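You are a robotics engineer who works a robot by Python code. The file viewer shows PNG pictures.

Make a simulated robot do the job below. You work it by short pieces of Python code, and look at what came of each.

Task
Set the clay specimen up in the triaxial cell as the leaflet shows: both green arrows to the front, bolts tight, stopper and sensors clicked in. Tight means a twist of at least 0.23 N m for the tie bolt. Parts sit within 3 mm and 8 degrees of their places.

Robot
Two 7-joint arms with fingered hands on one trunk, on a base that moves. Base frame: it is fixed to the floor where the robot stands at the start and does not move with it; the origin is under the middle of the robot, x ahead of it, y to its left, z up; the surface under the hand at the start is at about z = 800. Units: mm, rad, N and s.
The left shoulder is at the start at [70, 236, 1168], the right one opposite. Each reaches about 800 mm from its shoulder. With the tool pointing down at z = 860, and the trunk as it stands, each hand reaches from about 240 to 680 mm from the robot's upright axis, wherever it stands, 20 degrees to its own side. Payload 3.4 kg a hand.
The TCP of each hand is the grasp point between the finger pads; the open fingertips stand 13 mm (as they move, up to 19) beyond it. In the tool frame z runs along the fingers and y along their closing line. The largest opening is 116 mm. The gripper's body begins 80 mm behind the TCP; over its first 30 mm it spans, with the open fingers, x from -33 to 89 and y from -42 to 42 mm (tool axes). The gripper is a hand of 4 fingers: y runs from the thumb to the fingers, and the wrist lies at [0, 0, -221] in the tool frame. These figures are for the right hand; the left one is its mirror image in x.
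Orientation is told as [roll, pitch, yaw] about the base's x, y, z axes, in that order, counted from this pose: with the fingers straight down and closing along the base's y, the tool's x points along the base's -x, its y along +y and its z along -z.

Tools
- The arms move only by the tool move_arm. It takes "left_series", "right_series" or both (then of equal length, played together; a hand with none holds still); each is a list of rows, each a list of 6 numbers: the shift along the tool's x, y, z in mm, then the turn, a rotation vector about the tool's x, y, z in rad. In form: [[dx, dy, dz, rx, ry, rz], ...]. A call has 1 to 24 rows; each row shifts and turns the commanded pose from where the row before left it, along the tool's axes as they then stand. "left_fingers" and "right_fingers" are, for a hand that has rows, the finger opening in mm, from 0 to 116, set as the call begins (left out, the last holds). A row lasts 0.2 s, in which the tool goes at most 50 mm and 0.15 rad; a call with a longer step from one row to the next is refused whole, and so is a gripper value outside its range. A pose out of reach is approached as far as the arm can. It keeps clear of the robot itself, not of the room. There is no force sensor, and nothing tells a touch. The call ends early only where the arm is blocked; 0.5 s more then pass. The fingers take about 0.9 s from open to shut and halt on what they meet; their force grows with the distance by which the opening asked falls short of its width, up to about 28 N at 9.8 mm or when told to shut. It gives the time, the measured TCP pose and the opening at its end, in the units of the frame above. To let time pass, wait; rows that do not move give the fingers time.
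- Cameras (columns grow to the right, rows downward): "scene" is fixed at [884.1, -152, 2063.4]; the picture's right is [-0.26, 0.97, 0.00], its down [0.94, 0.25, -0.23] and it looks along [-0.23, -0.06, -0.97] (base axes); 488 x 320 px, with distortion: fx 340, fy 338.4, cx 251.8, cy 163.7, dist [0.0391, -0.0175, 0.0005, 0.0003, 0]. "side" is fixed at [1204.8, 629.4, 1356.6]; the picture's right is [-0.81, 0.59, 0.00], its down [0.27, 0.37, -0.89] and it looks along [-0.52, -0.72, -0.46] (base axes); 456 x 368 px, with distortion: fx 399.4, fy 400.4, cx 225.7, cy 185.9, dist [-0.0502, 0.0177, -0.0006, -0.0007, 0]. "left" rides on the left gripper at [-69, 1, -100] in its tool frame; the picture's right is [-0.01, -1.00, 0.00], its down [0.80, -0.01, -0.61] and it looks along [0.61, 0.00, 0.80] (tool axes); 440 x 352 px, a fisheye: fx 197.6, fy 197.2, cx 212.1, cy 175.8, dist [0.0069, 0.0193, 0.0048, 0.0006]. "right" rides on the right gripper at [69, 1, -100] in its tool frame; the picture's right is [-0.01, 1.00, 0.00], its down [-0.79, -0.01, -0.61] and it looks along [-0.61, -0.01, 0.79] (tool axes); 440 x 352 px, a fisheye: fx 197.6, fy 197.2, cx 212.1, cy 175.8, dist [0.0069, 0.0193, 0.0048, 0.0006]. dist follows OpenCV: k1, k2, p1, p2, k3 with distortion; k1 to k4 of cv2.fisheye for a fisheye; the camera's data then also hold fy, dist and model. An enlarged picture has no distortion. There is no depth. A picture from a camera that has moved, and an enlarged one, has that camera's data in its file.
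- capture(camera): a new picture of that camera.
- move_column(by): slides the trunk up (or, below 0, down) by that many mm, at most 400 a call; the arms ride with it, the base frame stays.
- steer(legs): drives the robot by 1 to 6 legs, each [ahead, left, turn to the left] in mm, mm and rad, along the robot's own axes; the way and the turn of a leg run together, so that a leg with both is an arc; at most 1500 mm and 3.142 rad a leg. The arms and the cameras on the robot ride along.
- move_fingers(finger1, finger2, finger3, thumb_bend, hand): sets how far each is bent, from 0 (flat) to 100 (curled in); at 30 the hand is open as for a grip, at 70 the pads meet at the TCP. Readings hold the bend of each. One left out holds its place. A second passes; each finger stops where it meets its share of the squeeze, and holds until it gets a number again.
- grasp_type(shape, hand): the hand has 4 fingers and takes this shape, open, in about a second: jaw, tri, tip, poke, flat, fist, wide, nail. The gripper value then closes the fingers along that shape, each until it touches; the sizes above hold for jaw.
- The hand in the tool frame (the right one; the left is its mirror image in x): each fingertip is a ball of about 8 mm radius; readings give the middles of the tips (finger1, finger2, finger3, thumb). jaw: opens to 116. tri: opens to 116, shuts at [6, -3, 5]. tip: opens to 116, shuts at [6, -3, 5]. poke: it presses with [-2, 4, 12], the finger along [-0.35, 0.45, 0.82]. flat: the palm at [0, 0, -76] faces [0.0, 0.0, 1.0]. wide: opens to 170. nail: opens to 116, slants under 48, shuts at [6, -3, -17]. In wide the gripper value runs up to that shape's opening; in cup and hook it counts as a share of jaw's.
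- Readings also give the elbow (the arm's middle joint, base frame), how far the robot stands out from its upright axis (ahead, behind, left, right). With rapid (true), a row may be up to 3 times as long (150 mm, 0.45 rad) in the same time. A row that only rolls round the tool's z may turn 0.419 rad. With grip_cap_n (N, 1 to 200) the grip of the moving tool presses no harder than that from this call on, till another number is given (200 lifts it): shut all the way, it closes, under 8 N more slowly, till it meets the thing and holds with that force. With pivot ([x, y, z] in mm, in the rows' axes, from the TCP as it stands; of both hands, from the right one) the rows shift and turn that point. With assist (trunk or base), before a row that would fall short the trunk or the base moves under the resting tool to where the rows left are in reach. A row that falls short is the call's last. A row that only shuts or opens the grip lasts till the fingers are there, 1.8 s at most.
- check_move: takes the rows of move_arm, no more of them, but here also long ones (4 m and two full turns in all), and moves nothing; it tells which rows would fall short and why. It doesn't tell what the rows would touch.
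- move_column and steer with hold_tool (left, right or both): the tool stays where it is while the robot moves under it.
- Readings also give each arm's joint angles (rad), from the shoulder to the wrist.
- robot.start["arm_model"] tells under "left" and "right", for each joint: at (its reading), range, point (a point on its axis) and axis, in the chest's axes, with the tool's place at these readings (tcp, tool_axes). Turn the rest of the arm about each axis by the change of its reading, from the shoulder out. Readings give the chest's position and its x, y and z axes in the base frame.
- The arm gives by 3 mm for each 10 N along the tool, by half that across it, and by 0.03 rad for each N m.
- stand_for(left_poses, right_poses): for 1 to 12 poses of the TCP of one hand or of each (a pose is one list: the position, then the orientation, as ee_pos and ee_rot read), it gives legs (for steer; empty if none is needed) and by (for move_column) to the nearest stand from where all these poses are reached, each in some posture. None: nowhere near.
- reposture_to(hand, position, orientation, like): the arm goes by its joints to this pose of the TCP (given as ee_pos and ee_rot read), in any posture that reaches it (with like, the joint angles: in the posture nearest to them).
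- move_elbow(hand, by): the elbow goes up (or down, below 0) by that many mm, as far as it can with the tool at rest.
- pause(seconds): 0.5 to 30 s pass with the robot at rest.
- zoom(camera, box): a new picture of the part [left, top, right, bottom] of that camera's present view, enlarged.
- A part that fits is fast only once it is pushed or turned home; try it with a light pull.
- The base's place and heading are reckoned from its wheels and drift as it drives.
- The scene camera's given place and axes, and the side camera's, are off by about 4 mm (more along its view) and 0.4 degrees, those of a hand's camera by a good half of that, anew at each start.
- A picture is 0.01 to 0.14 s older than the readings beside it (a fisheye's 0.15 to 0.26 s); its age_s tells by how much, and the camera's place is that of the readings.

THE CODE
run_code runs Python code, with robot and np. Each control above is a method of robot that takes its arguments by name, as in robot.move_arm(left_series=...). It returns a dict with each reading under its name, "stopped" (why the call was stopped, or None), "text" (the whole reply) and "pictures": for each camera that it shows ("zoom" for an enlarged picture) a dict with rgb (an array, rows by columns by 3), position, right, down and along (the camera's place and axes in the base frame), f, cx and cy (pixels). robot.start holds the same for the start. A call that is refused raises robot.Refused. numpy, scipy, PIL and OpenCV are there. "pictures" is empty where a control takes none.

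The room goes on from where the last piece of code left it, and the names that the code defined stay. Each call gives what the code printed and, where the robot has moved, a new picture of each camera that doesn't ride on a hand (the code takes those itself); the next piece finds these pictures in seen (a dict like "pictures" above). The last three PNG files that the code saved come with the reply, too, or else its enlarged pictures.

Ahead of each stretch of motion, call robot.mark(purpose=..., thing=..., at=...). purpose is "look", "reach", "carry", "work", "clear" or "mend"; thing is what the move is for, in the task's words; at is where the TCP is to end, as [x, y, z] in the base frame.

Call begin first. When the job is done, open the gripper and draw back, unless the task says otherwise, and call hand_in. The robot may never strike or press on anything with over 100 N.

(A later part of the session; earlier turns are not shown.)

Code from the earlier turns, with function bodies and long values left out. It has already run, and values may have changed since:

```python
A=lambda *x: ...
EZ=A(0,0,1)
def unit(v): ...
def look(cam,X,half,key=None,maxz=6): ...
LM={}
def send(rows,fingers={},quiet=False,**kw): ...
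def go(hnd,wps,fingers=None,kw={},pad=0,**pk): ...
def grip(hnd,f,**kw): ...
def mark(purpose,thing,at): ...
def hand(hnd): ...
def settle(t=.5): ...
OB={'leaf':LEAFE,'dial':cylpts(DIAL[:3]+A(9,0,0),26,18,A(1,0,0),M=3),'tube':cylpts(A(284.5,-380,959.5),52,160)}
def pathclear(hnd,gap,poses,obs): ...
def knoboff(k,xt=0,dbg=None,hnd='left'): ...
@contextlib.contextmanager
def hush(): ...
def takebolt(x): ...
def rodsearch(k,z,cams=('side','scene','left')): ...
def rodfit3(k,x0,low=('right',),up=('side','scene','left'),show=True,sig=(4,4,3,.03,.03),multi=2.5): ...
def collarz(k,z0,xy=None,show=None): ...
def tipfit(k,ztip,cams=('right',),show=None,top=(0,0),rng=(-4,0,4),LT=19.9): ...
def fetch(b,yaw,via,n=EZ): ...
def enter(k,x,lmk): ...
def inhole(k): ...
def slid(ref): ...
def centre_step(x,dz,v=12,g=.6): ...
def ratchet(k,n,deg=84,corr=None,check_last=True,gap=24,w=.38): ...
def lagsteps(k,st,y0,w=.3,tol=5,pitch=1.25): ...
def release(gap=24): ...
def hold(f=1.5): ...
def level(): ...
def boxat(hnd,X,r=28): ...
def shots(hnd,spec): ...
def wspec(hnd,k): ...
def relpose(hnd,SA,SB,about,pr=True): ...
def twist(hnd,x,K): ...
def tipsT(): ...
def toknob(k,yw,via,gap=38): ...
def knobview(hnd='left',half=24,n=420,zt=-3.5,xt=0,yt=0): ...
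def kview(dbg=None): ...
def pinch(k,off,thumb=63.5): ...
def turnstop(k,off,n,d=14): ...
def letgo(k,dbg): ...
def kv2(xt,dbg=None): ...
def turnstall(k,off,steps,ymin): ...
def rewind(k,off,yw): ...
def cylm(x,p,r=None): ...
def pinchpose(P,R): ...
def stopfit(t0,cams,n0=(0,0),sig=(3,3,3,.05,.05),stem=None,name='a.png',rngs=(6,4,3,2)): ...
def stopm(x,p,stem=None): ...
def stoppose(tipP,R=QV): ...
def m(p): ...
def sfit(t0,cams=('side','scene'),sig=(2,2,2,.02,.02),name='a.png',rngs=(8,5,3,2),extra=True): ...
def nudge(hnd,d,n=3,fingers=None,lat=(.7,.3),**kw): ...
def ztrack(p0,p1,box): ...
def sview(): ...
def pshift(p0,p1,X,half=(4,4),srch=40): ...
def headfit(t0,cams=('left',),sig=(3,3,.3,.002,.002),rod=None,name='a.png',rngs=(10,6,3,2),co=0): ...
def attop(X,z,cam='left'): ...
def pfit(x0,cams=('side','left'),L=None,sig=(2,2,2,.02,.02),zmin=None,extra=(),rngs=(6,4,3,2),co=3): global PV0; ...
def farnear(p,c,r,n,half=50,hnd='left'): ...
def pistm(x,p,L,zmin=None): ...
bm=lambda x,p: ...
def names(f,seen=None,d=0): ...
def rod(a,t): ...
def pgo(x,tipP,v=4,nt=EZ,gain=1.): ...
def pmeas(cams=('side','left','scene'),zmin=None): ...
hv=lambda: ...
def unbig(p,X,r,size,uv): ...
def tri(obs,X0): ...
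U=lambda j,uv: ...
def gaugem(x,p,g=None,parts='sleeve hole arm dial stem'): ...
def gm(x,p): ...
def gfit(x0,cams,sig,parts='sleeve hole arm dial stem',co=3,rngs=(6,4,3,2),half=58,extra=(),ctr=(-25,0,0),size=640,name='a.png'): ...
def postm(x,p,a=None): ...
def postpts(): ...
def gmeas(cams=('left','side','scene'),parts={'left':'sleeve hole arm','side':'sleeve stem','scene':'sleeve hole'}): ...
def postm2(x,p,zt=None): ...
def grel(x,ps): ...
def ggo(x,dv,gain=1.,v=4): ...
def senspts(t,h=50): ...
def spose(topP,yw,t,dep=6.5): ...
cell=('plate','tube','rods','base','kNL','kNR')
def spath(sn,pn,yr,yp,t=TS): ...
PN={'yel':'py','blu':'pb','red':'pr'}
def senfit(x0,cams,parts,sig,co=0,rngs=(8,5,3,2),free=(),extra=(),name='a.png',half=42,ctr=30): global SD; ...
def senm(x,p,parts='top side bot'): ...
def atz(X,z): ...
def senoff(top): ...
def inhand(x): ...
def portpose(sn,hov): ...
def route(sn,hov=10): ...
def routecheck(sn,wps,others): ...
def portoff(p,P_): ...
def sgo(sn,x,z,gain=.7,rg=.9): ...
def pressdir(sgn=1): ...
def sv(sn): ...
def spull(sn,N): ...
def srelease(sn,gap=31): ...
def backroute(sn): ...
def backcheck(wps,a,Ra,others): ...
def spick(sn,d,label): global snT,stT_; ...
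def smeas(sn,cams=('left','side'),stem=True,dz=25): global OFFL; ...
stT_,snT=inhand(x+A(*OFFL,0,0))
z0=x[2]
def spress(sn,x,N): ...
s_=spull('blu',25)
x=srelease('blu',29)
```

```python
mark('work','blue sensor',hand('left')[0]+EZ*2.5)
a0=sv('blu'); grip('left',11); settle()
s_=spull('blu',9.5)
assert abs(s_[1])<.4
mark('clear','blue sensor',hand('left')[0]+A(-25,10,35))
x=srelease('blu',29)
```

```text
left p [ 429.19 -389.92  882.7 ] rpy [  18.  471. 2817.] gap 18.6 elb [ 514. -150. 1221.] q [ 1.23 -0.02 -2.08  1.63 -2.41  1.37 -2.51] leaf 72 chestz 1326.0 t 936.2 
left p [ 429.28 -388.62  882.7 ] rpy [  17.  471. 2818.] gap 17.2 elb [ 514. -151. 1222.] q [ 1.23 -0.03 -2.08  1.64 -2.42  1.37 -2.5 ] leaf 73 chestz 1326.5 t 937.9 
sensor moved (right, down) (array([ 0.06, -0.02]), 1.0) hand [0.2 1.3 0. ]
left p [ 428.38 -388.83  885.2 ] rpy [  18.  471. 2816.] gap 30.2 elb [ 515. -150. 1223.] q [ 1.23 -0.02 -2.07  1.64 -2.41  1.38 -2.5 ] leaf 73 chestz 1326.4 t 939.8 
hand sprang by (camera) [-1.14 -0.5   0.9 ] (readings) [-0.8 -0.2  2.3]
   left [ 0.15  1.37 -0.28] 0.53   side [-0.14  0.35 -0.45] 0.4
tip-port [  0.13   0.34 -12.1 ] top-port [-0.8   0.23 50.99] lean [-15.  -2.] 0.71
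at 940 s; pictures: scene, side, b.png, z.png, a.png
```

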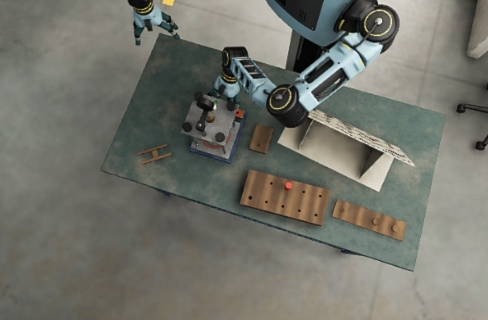

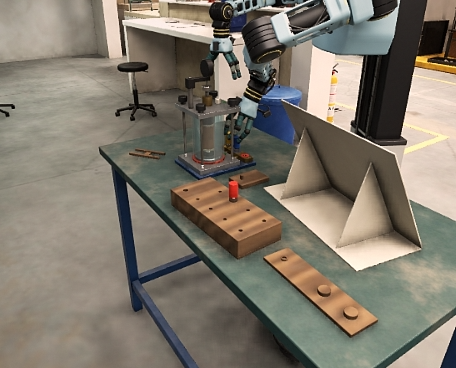

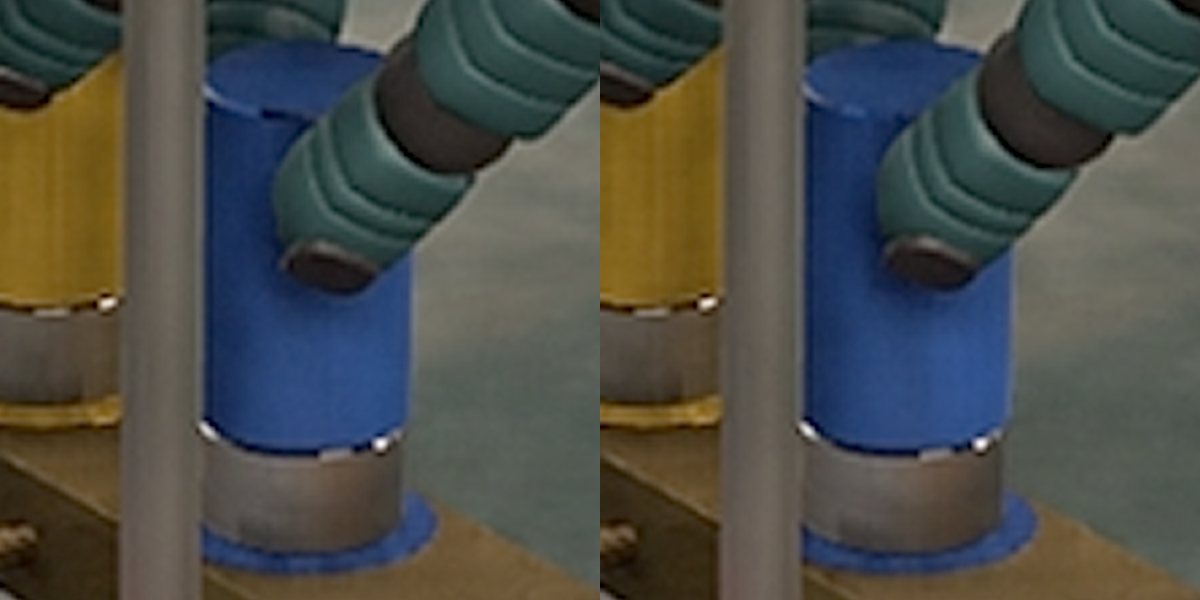

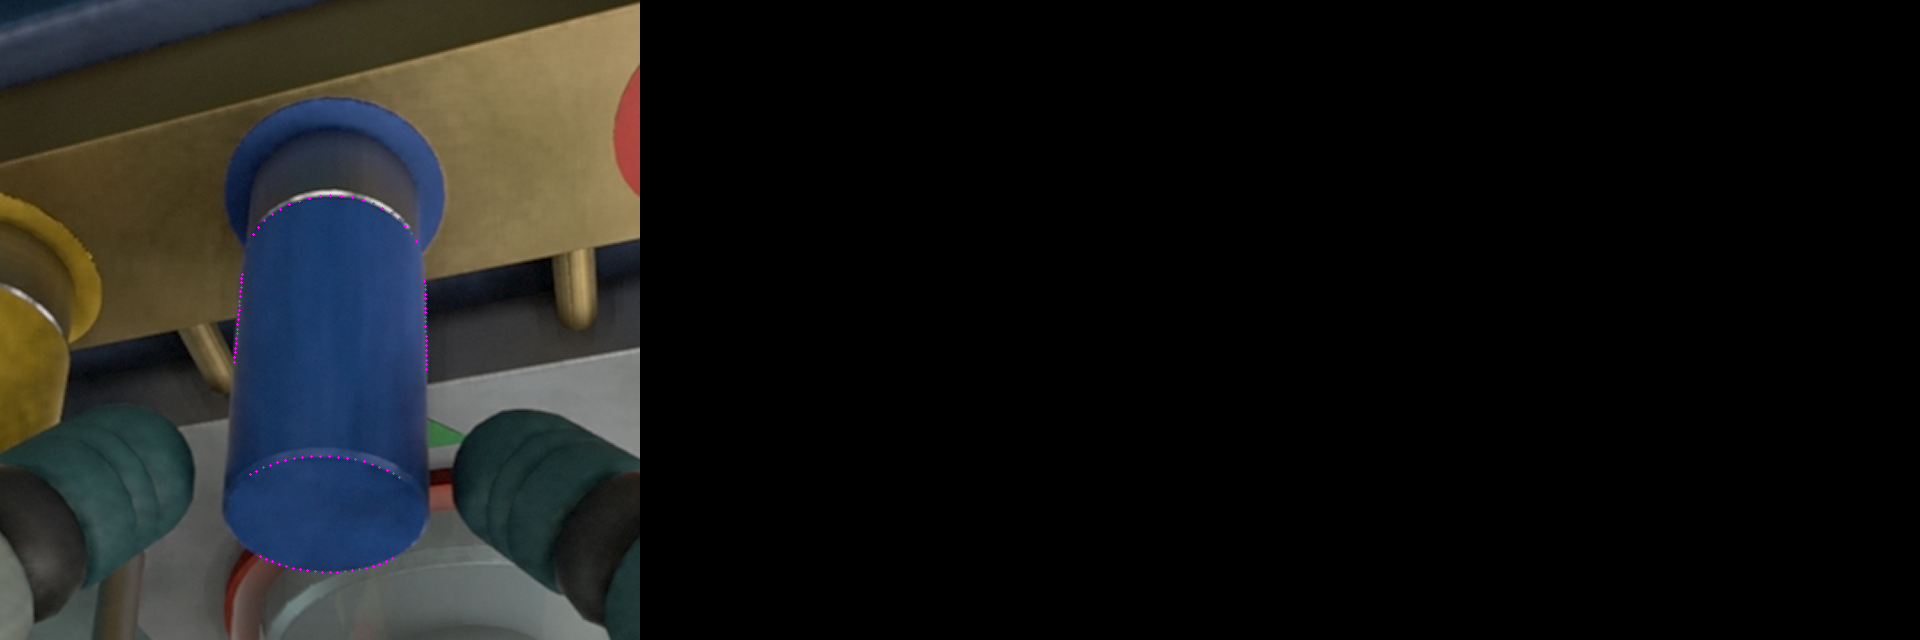

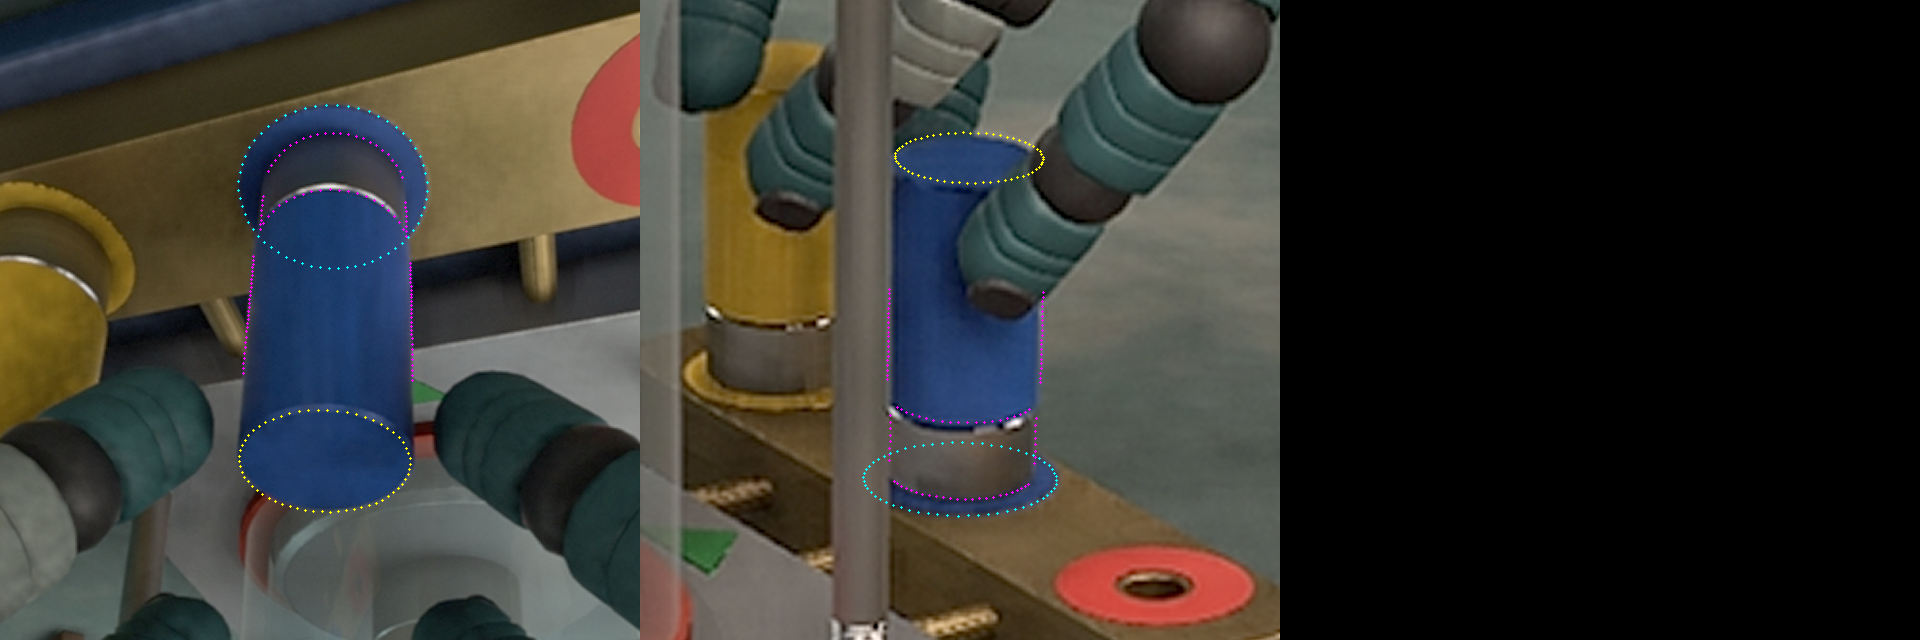

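```python
OB['blu']=senspts(LM['pb']+EZ*50.2); sn='red'
wps,a,Ra=backroute('red'); c_=backcheck(wps,a,Ra,('yel','red','blu'))
assert c_>3
mark('reach','red sensor',a)
go('left',wps,fingers=34,v=36,blend=22); settle()
x,d=senoff(LM['red'])
```

```text
{'plate': 17.5, 'tube': 11.2, 'rods': 13.2, 'base': 48.8, 'kNL': 33.9, 'kNR': 52.3, 'leaf': 27.9, 'LEAF': 27.9, 'kFL': 48.0, 'dial': 108.1, 'yel': 7.0, 'red': 18.6, 'blu': 5.1}
min clr 48 end clr 70 err 0.0 elb [ 567.  120. 1293.] q [ 1.46  1.05 -2.21  1.97 -2.41  1.21 -2.43]
17 every row is in reach
left fingertips at the last pose, as now bent (base frame): [[668.0, -105.0, 923.0], [698.0, -91.0, 941.0], [680.0, -51.0, 941.0], [650.0, -64.0, 923.0]]
left p [671.77 -77.48 935.6 ] rpy [   -1.   484. -2701.] gap 33.4 elb [ 563.  134. 1302.] q [ 1.54  1.1  -2.19  2.05 -2.37  1.28 -2.47] leaf 80 chestz 1323.9 t 945.0 
top [659.63 -81.62 899.03] lean [1. 0.] in tool [-28.9   -0.67  26.62] [ 0.47 -0.   -0.89] 0.86 {}
to go [  1.16   1.32 -30.87] along idle 1.61 across -0.66
at 945 s; pictures: scene, side, a.png
```

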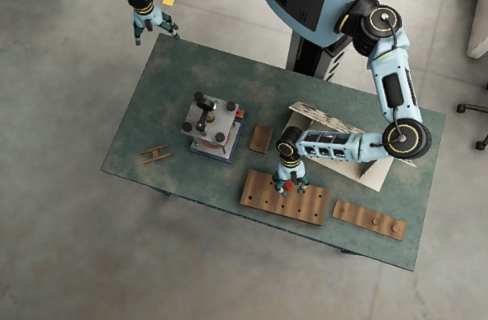

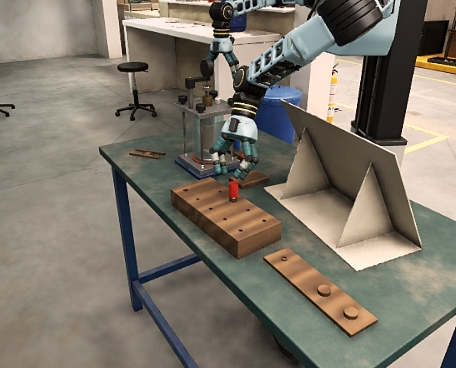

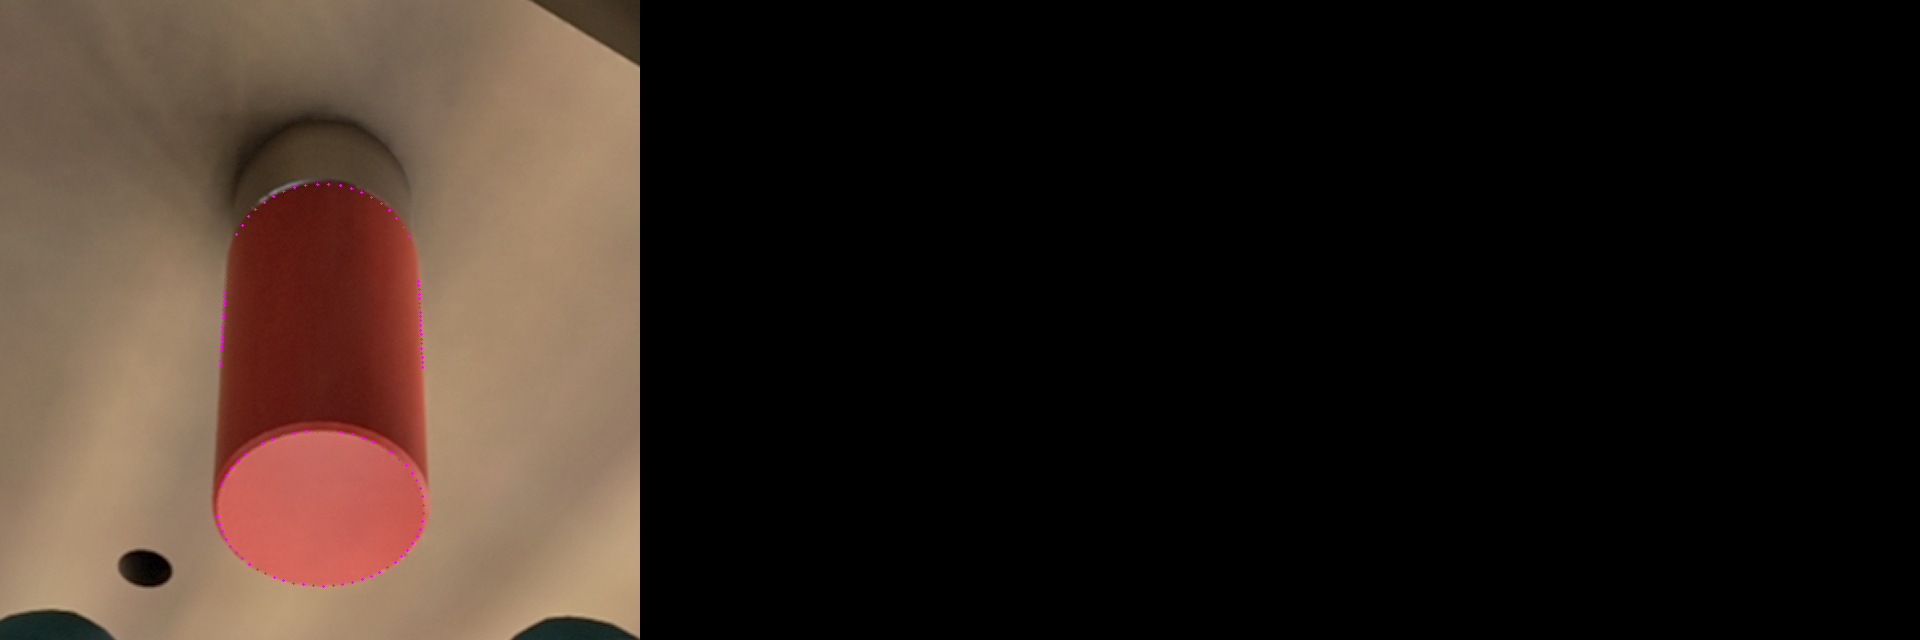

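```python
x=spick('red',d,'red sensor'); snT=unit(snT*A(1,.55,1))
wps=route('red'); routecheck('red',wps,('blu','yel'))
print(pathclear('left',20,[portpose('red',h_) for h_ in(10,0,-8,-15)],{n_:OB[n_] for n_ in cell+('blu',)}))
print(pathclear('left',29,[portpose('red',h_) for h_ in(-12,)],{n_:OB[n_] for n_ in cell+('blu',)}))
```

```text
left p [673.06 -76.48 905.5 ] rpy [   -1.   484. -2701.] gap 33.4 elb [ 567.  121. 1290.] q [ 1.46  1.04 -2.21  1.98 -2.42  1.22 -2.42] leaf 68 chestz 1323.9 t 946.7 
top [659.45 -81.4  899.39] lean [0. 0.] in tool [-15.3   -0.55  -0.97] [ 0.47 -0.   -0.89] 0.9 {}
to go [ 0.51  0.85 -0.11] along idle 0.83 across -0.55
left p [673.26 -76.38 905.4 ] rpy [   -1.   484. -2701.] gap 16.9 elb [ 568.  121. 1290.] q [ 1.46  1.04 -2.21  1.98 -2.42  1.22 -2.42] leaf 68 chestz 1323.9 t 948.4 
[[-19.4, 17.4, 3.7], [19.0, 5.2, -0.1], [18.8, -4.7, -0.1], [-17.2, -14.9, 3.7]]
left p [672.66 -76.08 936.2 ] rpy [   -1.   484. -2701.] gap 15.2 elb [ 562.  136. 1301.] q [ 1.53  1.11 -2.19  2.05 -2.37  1.28 -2.48] leaf 81 chestz 1323.9 t 950.5 
top [660.3  -83.05 929.49] lean [ -2. -29.] in tool [-15.43   1.43  -0.97] [ 0.45  0.03 -0.89] 0.93 {}
{'plate': 19.9, 'tube': 22.7, 'rods': 7.0, 'base': 65.9, 'kNL': 23.0, 'kNR': 75.7, 'leaf': 32.6, 'LEAF': 32.6, 'kFL': 57.2, 'dial': 105.6, 'blu': 20.0, 'yel': 60.1}
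   body {'plate': 84, 'tube': 54, 'rods': 40, 'base': 28, 'kNL': 105, 'kNR': 142, 'leaf': 97, 'LEAF': 97, 'kFL': 128, 'dial': 189, 'blu': 27, 'yel': 77}
min clr 38 end clr 64 err 0.0 elb [ 543. -117. 1232.] q [ 1.28  0.13 -2.07  1.9  -2.44  1.47 -2.43]
16 every row is in reach
left fingertips at the last pose, as now bent (base frame): [[412.0, -352.0, 897.0], [446.0, -350.0, 918.0], [450.0, -339.0, 918.0], [422.0, -321.0, 898.0]]
{'plate': (18.0, [45.0, 0.0, -99.0]), 'tube': (22.7, [19.0, 18.0, 5.0]), 'rods': (7.0, [19.0, -18.0, 5.0]), 'base': (44.6, [-19.0, -18.0, 5.0]), 'kNL': (23.0, [45.0, 0.0, -99.0]), 'kNR': (75.7, [19.0, 47.0, -51.0]), 'blu': (7.8, [-19.0, 30.0, -9.0])}
{'plate': (18.1, [45.0, 0.0, -99.0]), 'tube': (22.6, [19.0, 22.0, 5.0]), 'rods': (8.0, [19.0, -22.0, 5.0]), 'base': (46.3, [-19.0, -22.0, 5.0]), 'kNL': (28.3, [45.0, 0.0, -106.0]), 'kNR': (87.3, [23.0, 32.0, -86.0]), 'blu': (6.7, [-19.0, 34.0, -9.0])}
at 951 s; pictures: scene, side, a.png
```

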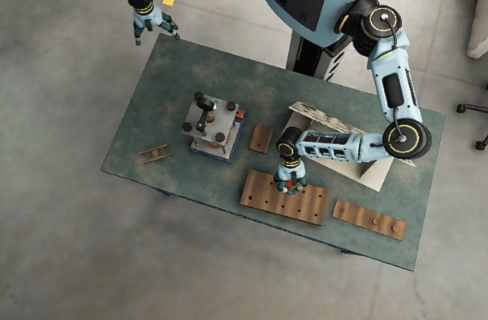

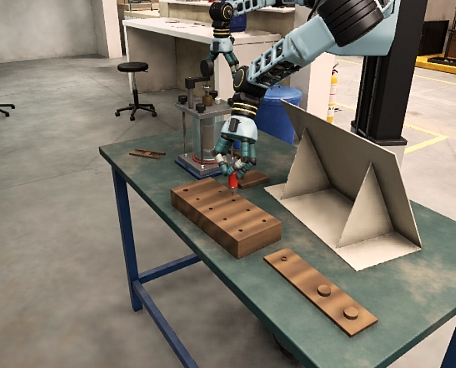

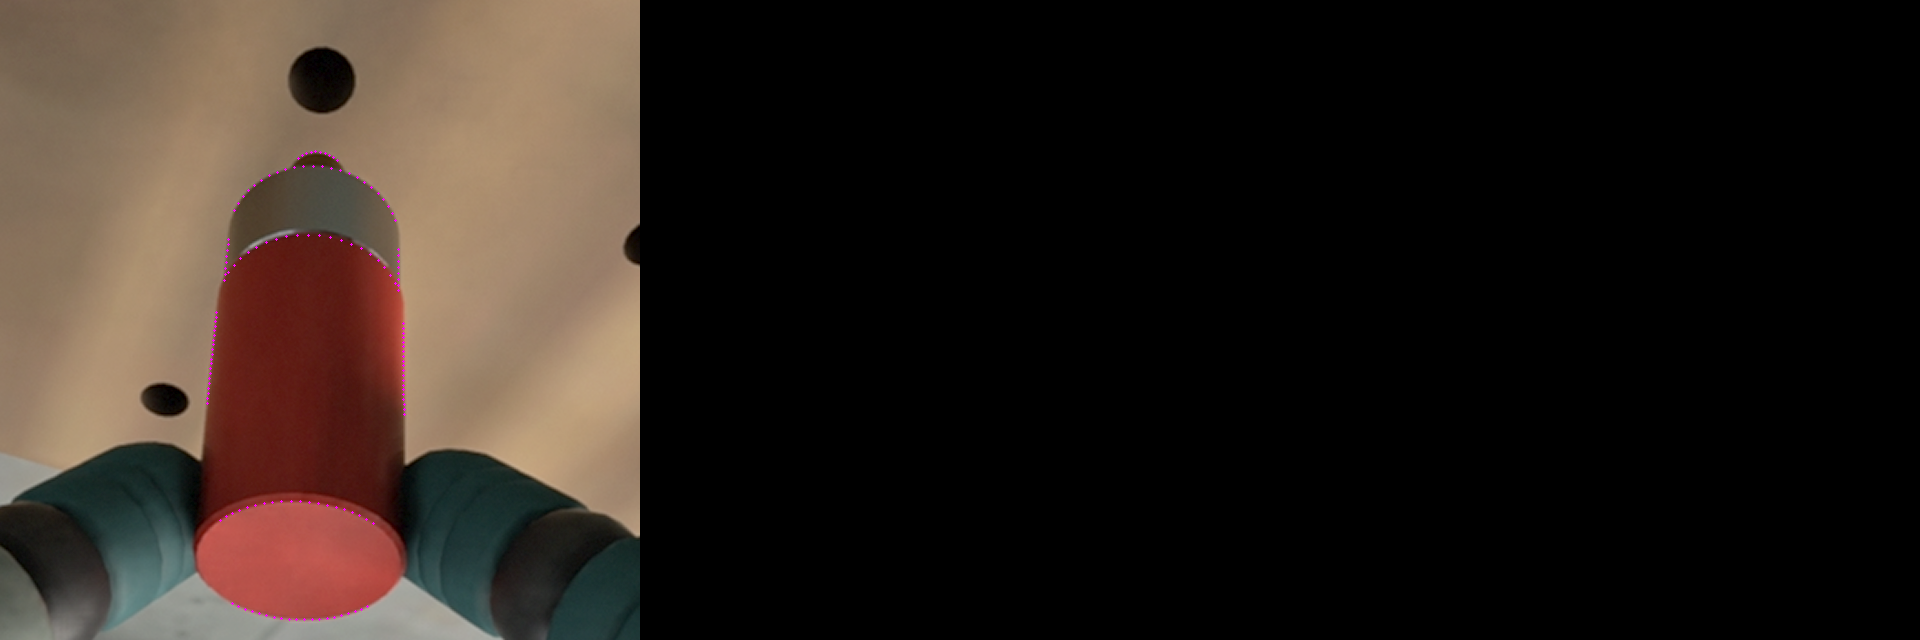

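```python
go('left',wps,v=32,blend=28); settle()
x=smeas('red')
```

```text
left p [ 432.01 -340.21  909.9 ] rpy [  20.  466. 2844.] gap 15.6 elb [ 542. -120. 1239.] q [ 1.31  0.12 -2.09  1.91 -2.42  1.45 -2.41] leaf 68 chestz 1323.3 t 955.2 
   left [-0.93  0.59 -0.71] 0.67   side [-0.18  0.24 -0.18] 0.9
tip-port [-0.09 -1.58 13.57] top-port [-0.56 -2.03 76.67] lean [-8. -7.] 0.87
at 956 s; pictures: scene, side, a.png
```

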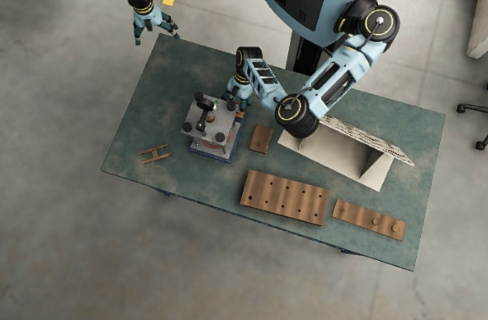

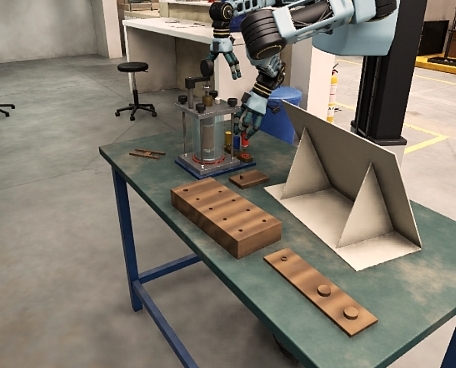

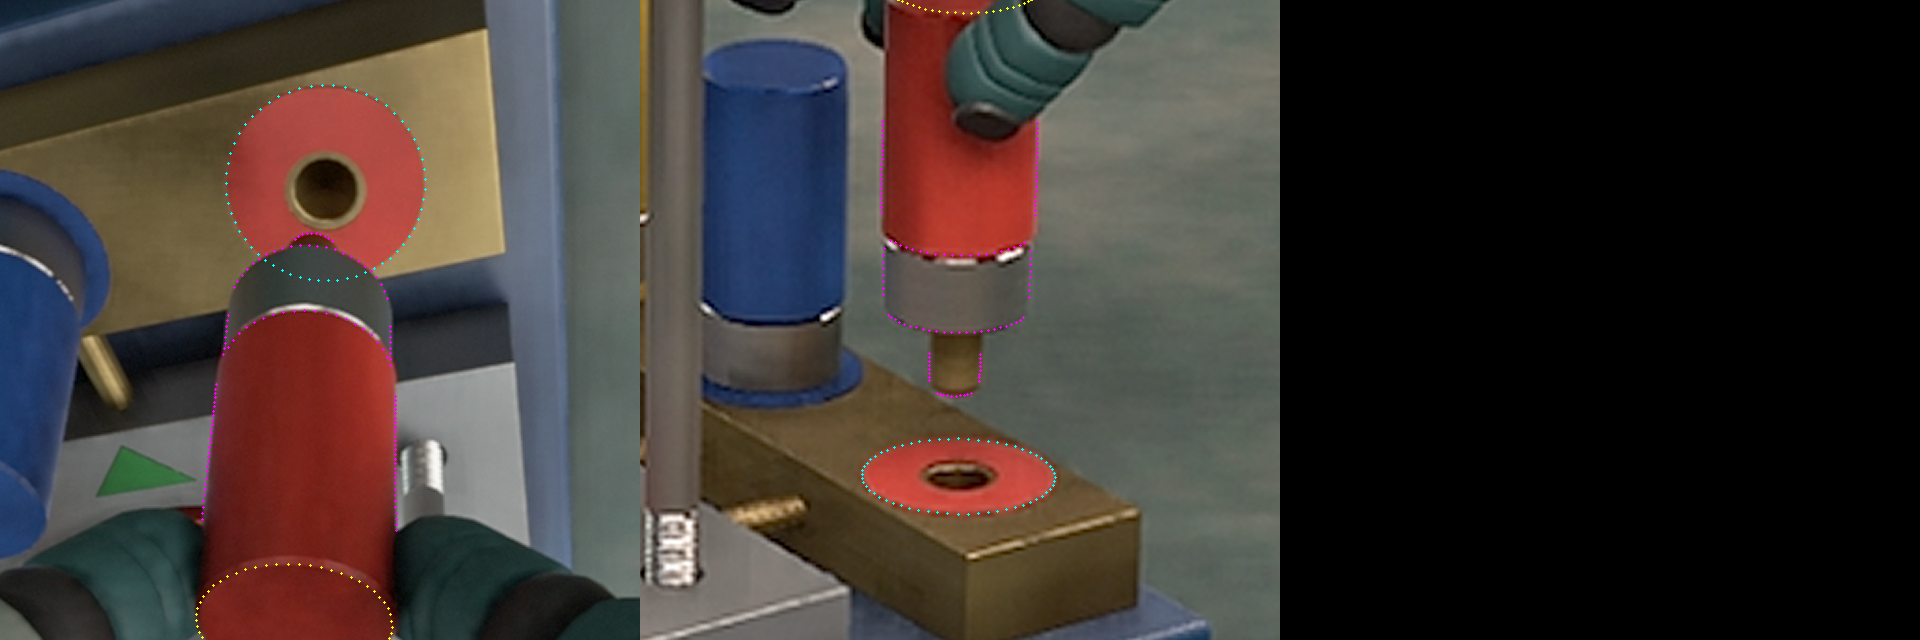

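```python
stT_,snT=inhand(x+A(*OFFL,0,0))
mark('work','red sensor',portpose('red',-13)[0])
z0=x[2]; sgo('red',x,-4,gain=.6,rg=0); x=smeas('red',stem=False); print(z0-x[2])
```

```text
left p [ 433.  -338.   892.1] rpy [  20.  466. 2844.] gap 15.6 elb [ 539. -121. 1231.] q [ 1.28  0.11 -2.12  1.86 -2.44  1.42 -2.4 ] leaf 58 chestz 1323.3 t 957.5 
   left [ 0.21  1.03 -0.11] 0.57   side [-0.12  0.25 -0.28] 0.78
tip-port [ 0.58 -0.41 -3.97] top-port [ 0.29 -0.83 59.13] lean [-5. -7.] 0.83
17.54087925331646
at 958 s; pictures: scene, side, a.png
```

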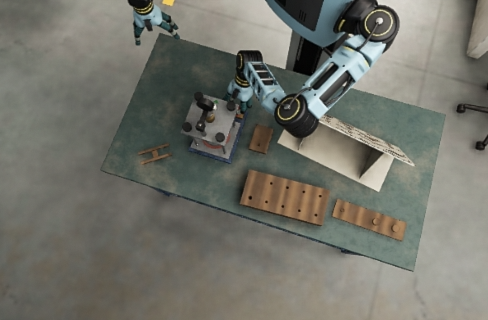

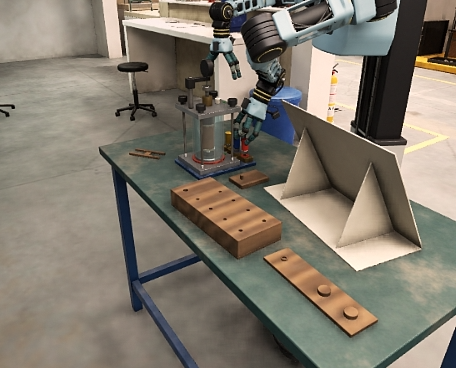

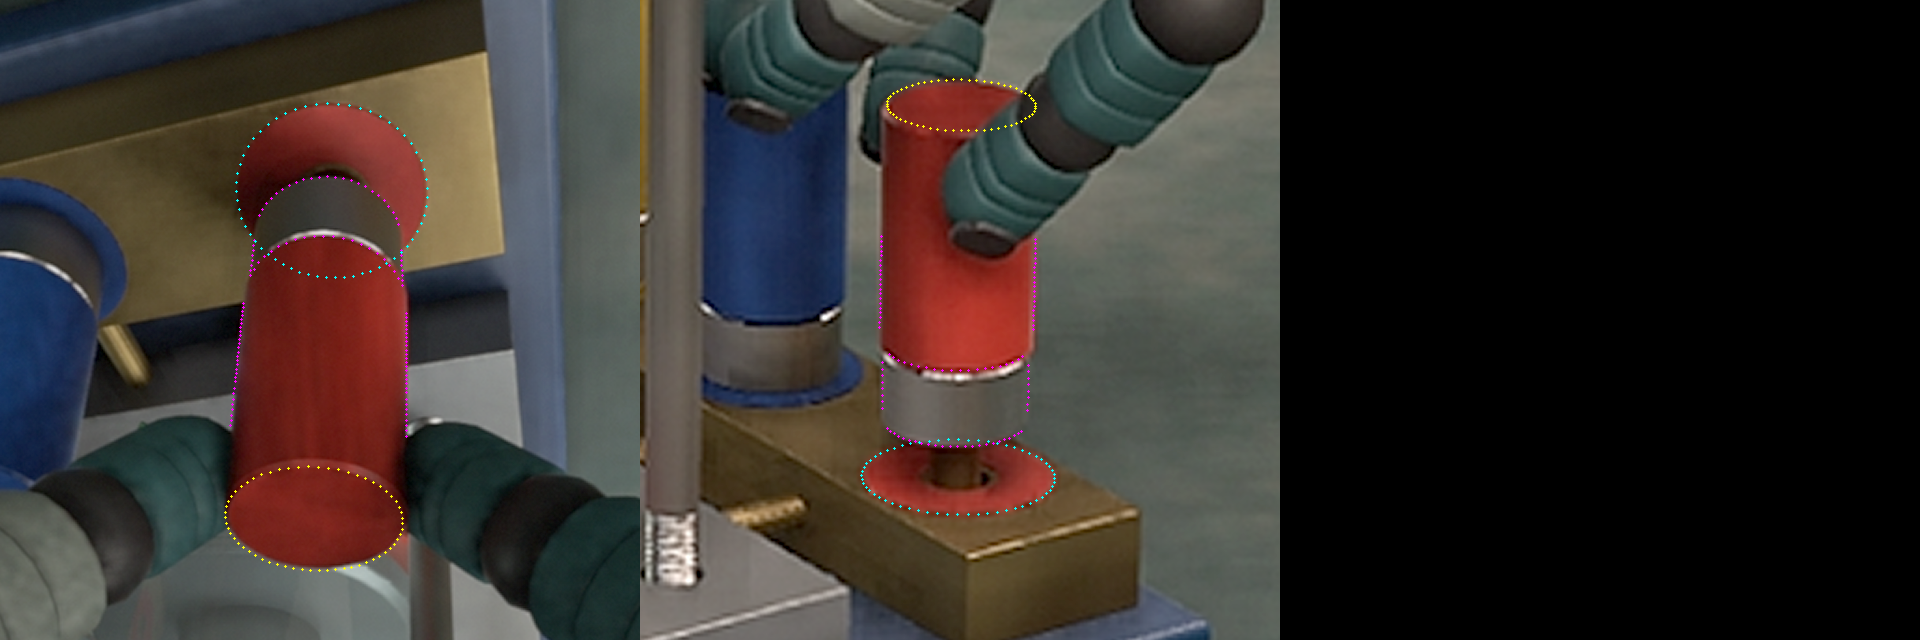

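```python
e0=hand('left')[0]; ask=(x[2]-LM['pr'][2]-50.3)-pressdir()[2]*21
spress('red',x,21); x=smeas('red',stem=False)
give=ask-(e0[2]-hand('left')[0][2]); print('give',give)
assert x[2]-LM['pr'][2]<51.3 and 2<give<6.5
s_=spull('red',(give+3.9)/-pressdir()[2])
```

```text
left p [ 432.7 -337.8  882. ] rpy [  20.  464. 2846.] gap 15.0 elb [ 536. -122. 1226.] q [ 1.26  0.1  -2.13  1.83 -2.46  1.4  -2.4 ] leaf 52 chestz 1322.8 t 959.6 
asked [  1.    0.2 -14.5] went [ -0.6   0.1 -10.7]
   left [-0.52  0.85 -0.64] 0.51   side [-0.52 -0.54  1.77] 0.4
tip-port [  0.42  -0.32 -14.46] top-port [-0.07  0.27 48.63] lean [-8.  9.] 0.64
give 3.2846395067287872
left p [ 433.3 -337.4  883.3] rpy [  17.  466. 2847.] gap 15.6 elb [ 537. -120. 1224.] q [ 1.25  0.11 -2.12  1.84 -2.47  1.42 -2.4 ] leaf 51 chestz 1324.1 t 961.3 
sensor moved (right, down) (array([0.05, 0.  ]), 0.99) hand [0.3 0.7 2.3]
at 962 s; pictures: scene, side, a.png, b.png
```

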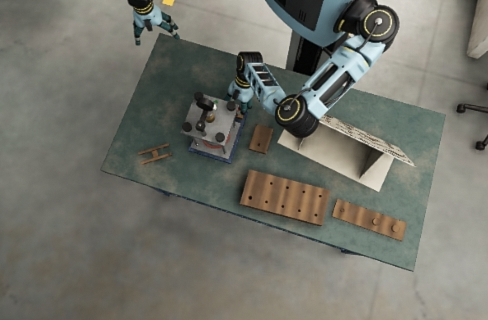

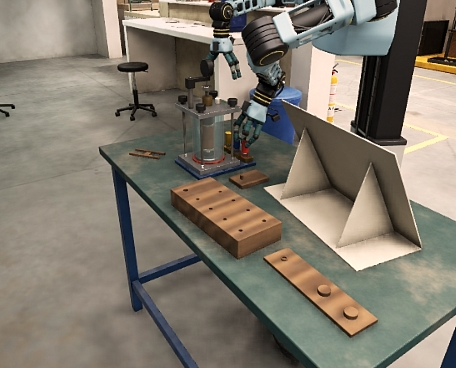

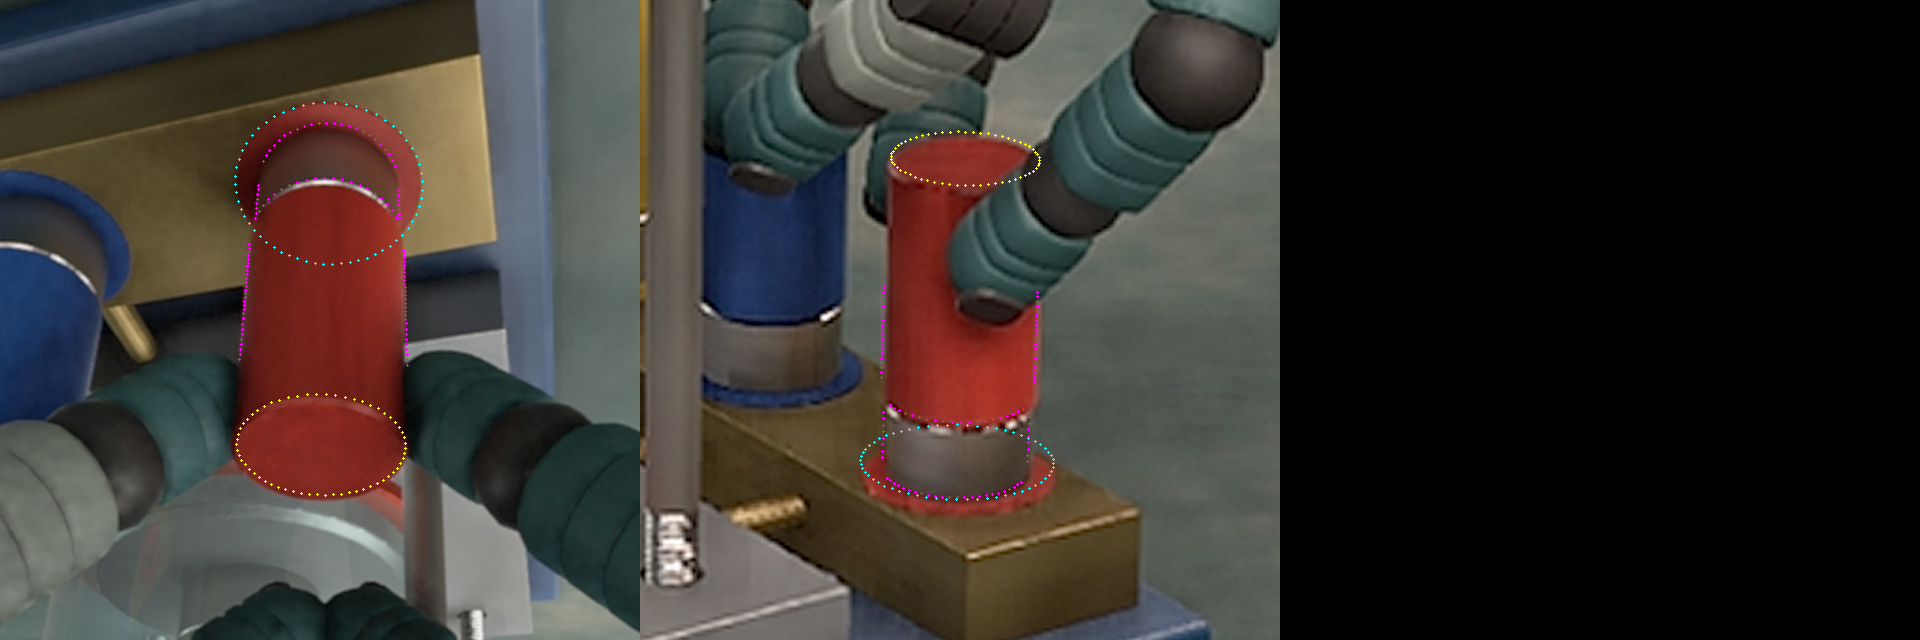

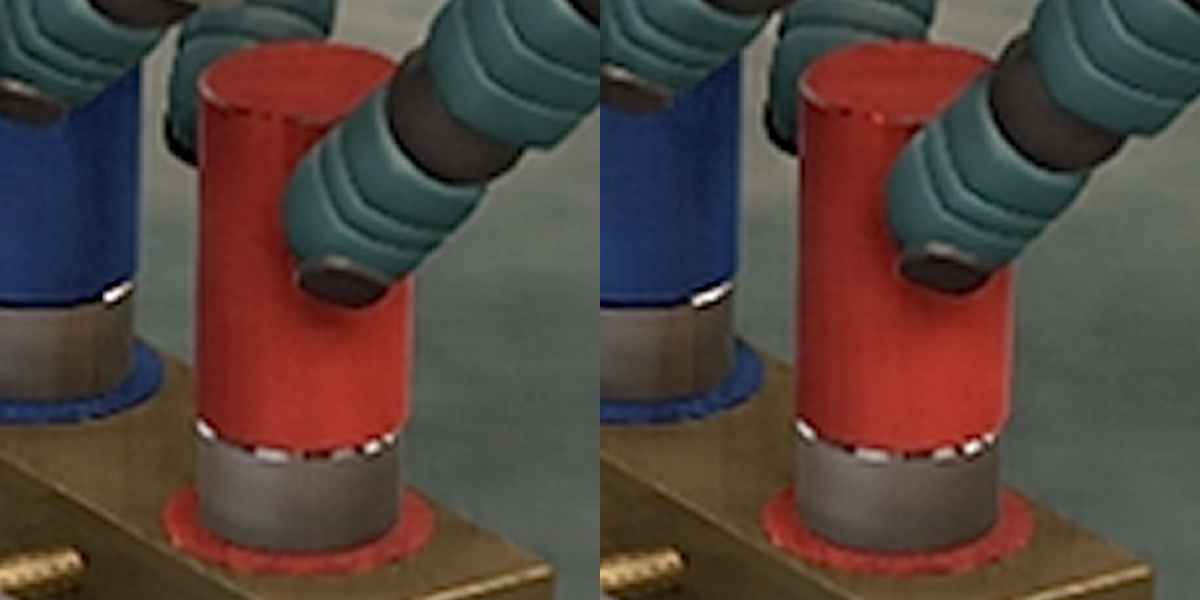

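```python
mark('clear','red sensor',A(345,-300,1040))
e=hand('left')[0]; XB=e+hand('left')[1]@A(0,0,-95); sa=look('side',XB,55)
x=srelease('red',29)
sb=look('side',XB,55); print('hand body',pshift(sa,sb,XB,half=(22,18),srch=20))
```

```text
left p [ 432.9 -337.8  884. ] rpy [  18.  466. 2847.] gap 28.6 elb [ 537. -119. 1224.] q [ 1.25  0.11 -2.12  1.84 -2.47  1.42 -2.4 ] leaf 52 chestz 1324.3 t 963.0 
hand sprang by (camera) [-0.54 -0.47  0.58] (readings) [-0.3 -0.5  0.5]
   left [-0.01  0.32 -0.09] 0.51   side [-0.33 -0.69  1.76] 0.36
tip-port [  0.52  -0.13 -13.48] top-port [-1.38  0.53 49.59] lean [-30.  11.] 0.6
hand body (array([ 0.41, -0.63]), 1.0)
at 964 s; pictures: scene, side, z.png, a.png
```

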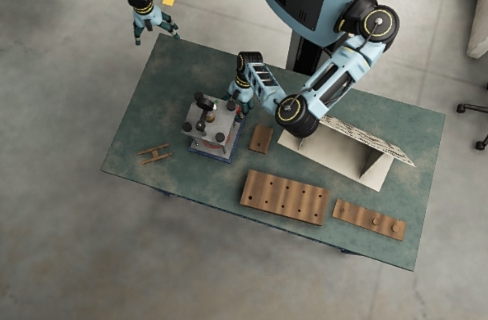

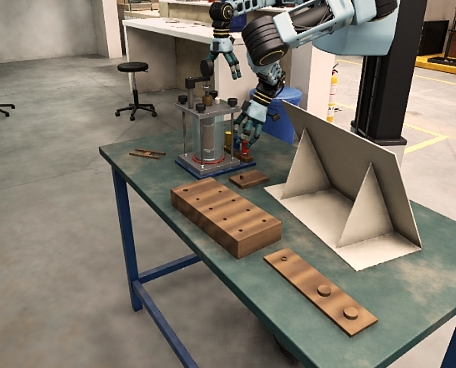

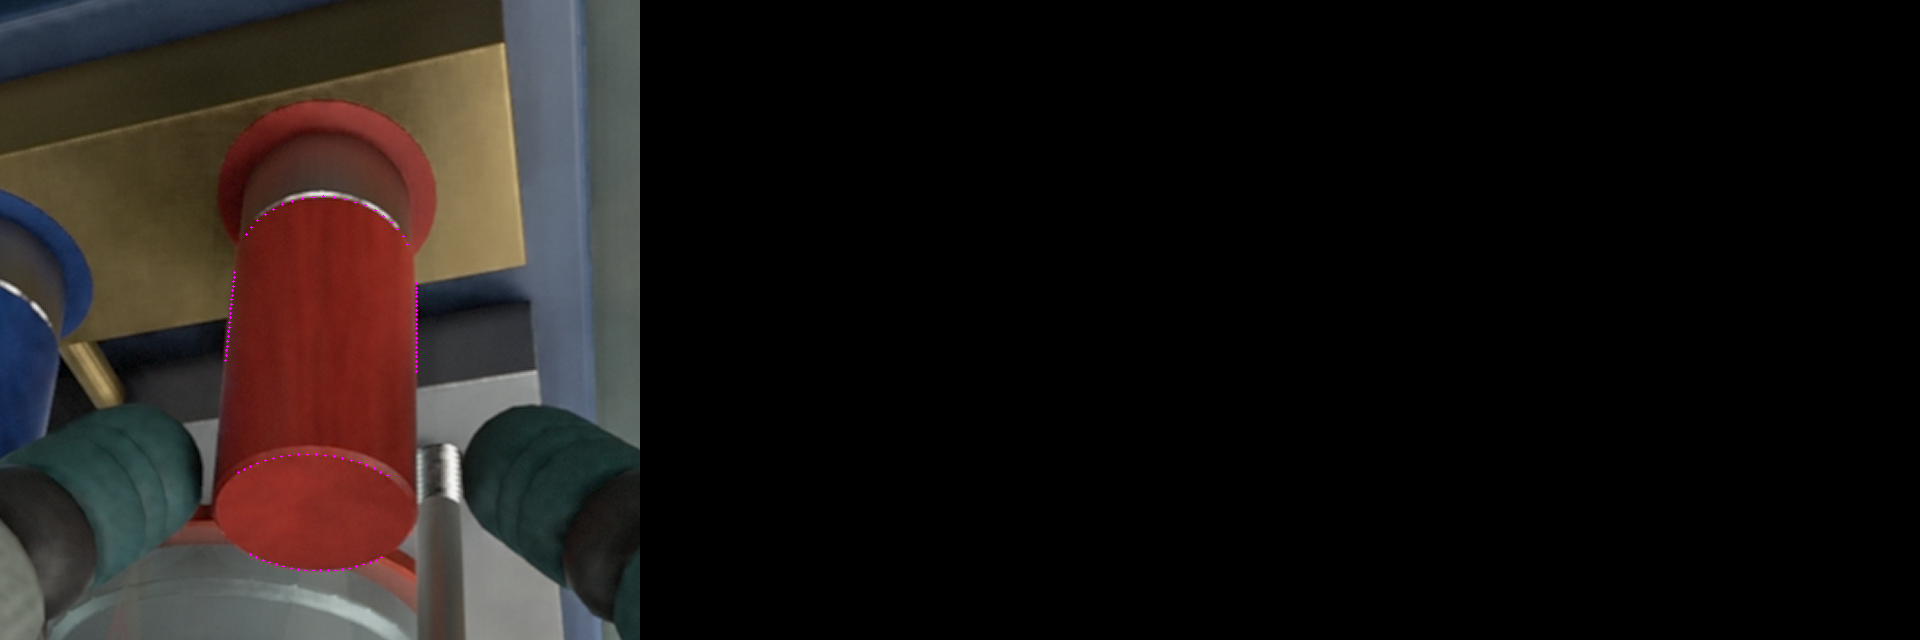

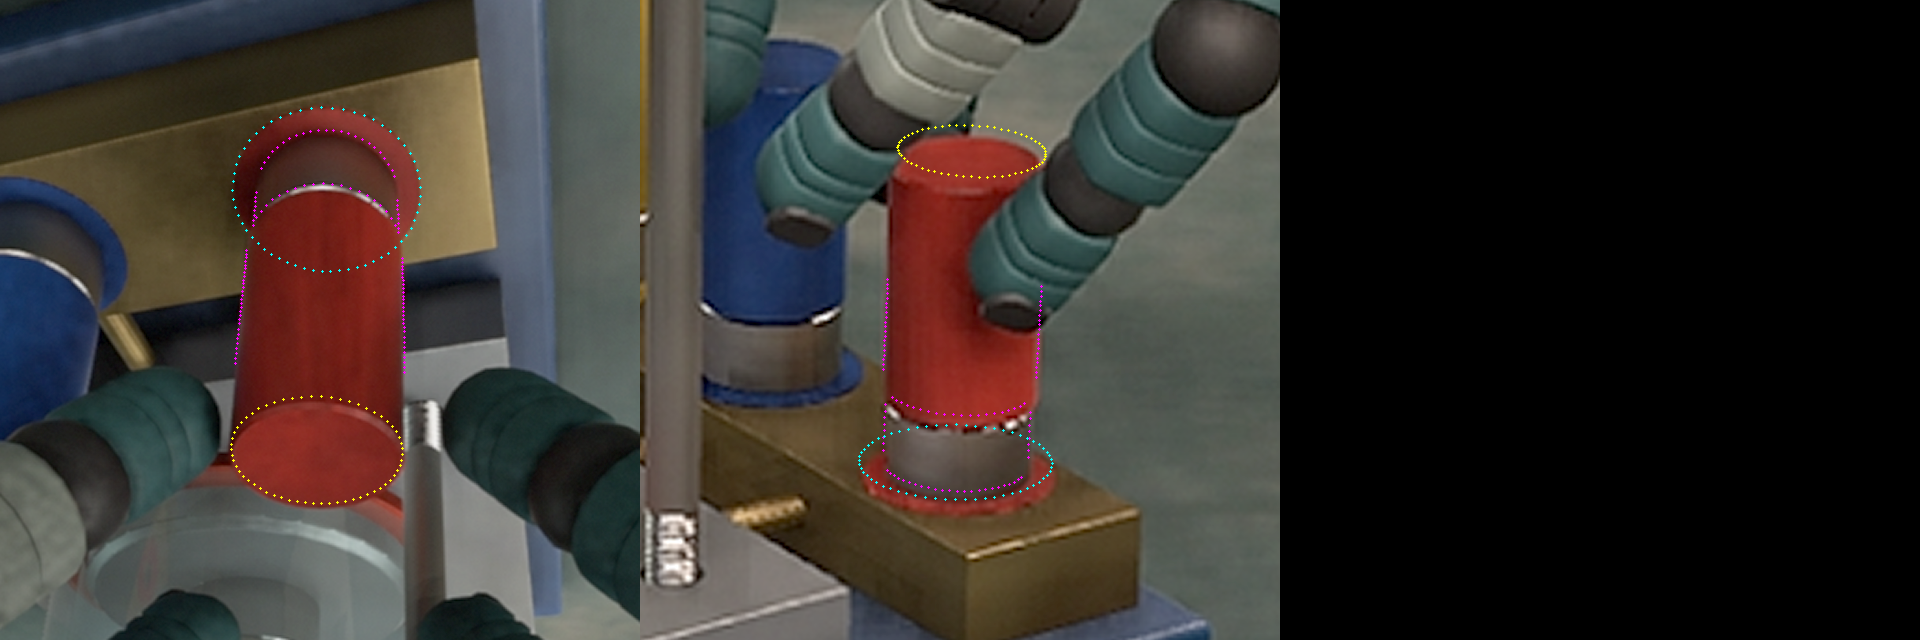

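```python
mark('work','red sensor',hand('left')[0]+EZ*2.7)
grip('left',11); settle()
s_=spull('red',10)
assert abs(s_[1])<.4
mark('clear','red sensor',A(345,-300,1040))
sa=look('side',XB,55); x=srelease('red',30)
sb=look('side',XB,55); print('hand body',pshift(sa,sb,XB,half=(22,18),srch=20))
```

```text
left p [ 433.2 -337.8  883.6] rpy [  18.  466. 2845.] gap 16.0 elb [ 538. -121. 1223.] q [ 1.25  0.11 -2.12  1.84 -2.47  1.42 -2.4 ] leaf 51 chestz 1323.5 t 965.0 
left p [ 432.9 -337.3  886. ] rpy [  19.  466. 2844.] gap 14.5 elb [ 538. -121. 1225.] q [ 1.25  0.11 -2.12  1.85 -2.47  1.42 -2.4 ] leaf 53 chestz 1324.5 t 966.3 
sensor moved (right, down) (array([-0.06, -0.  ]), 0.97) hand [-0.4  0.5  2.5]
left p [ 431.4  -337.91  887.5 ] rpy [  21.  466. 2846.] gap 30.4 elb [ 538. -119. 1225.] q [ 1.26  0.11 -2.12  1.85 -2.46  1.42 -2.4 ] leaf 52 chestz 1323.9 t 968.2 
hand sprang by (camera) [-1.15 -0.83  2.02] (readings) [-1.2  -0.71  1.5 ]
   left [-0.3   0.66 -0.4 ] 0.54   side [-0.15 -0.82  1.74] 0.4
tip-port [  2.74  -0.74 -14.79] top-port [-3.09  1.15 48.01] lean [-93.  30.] 0.62
hand body (array([ 0.14, -2.71]), 1.0)
at 969 s; pictures: scene, side, b.png, z.png, a.png
```

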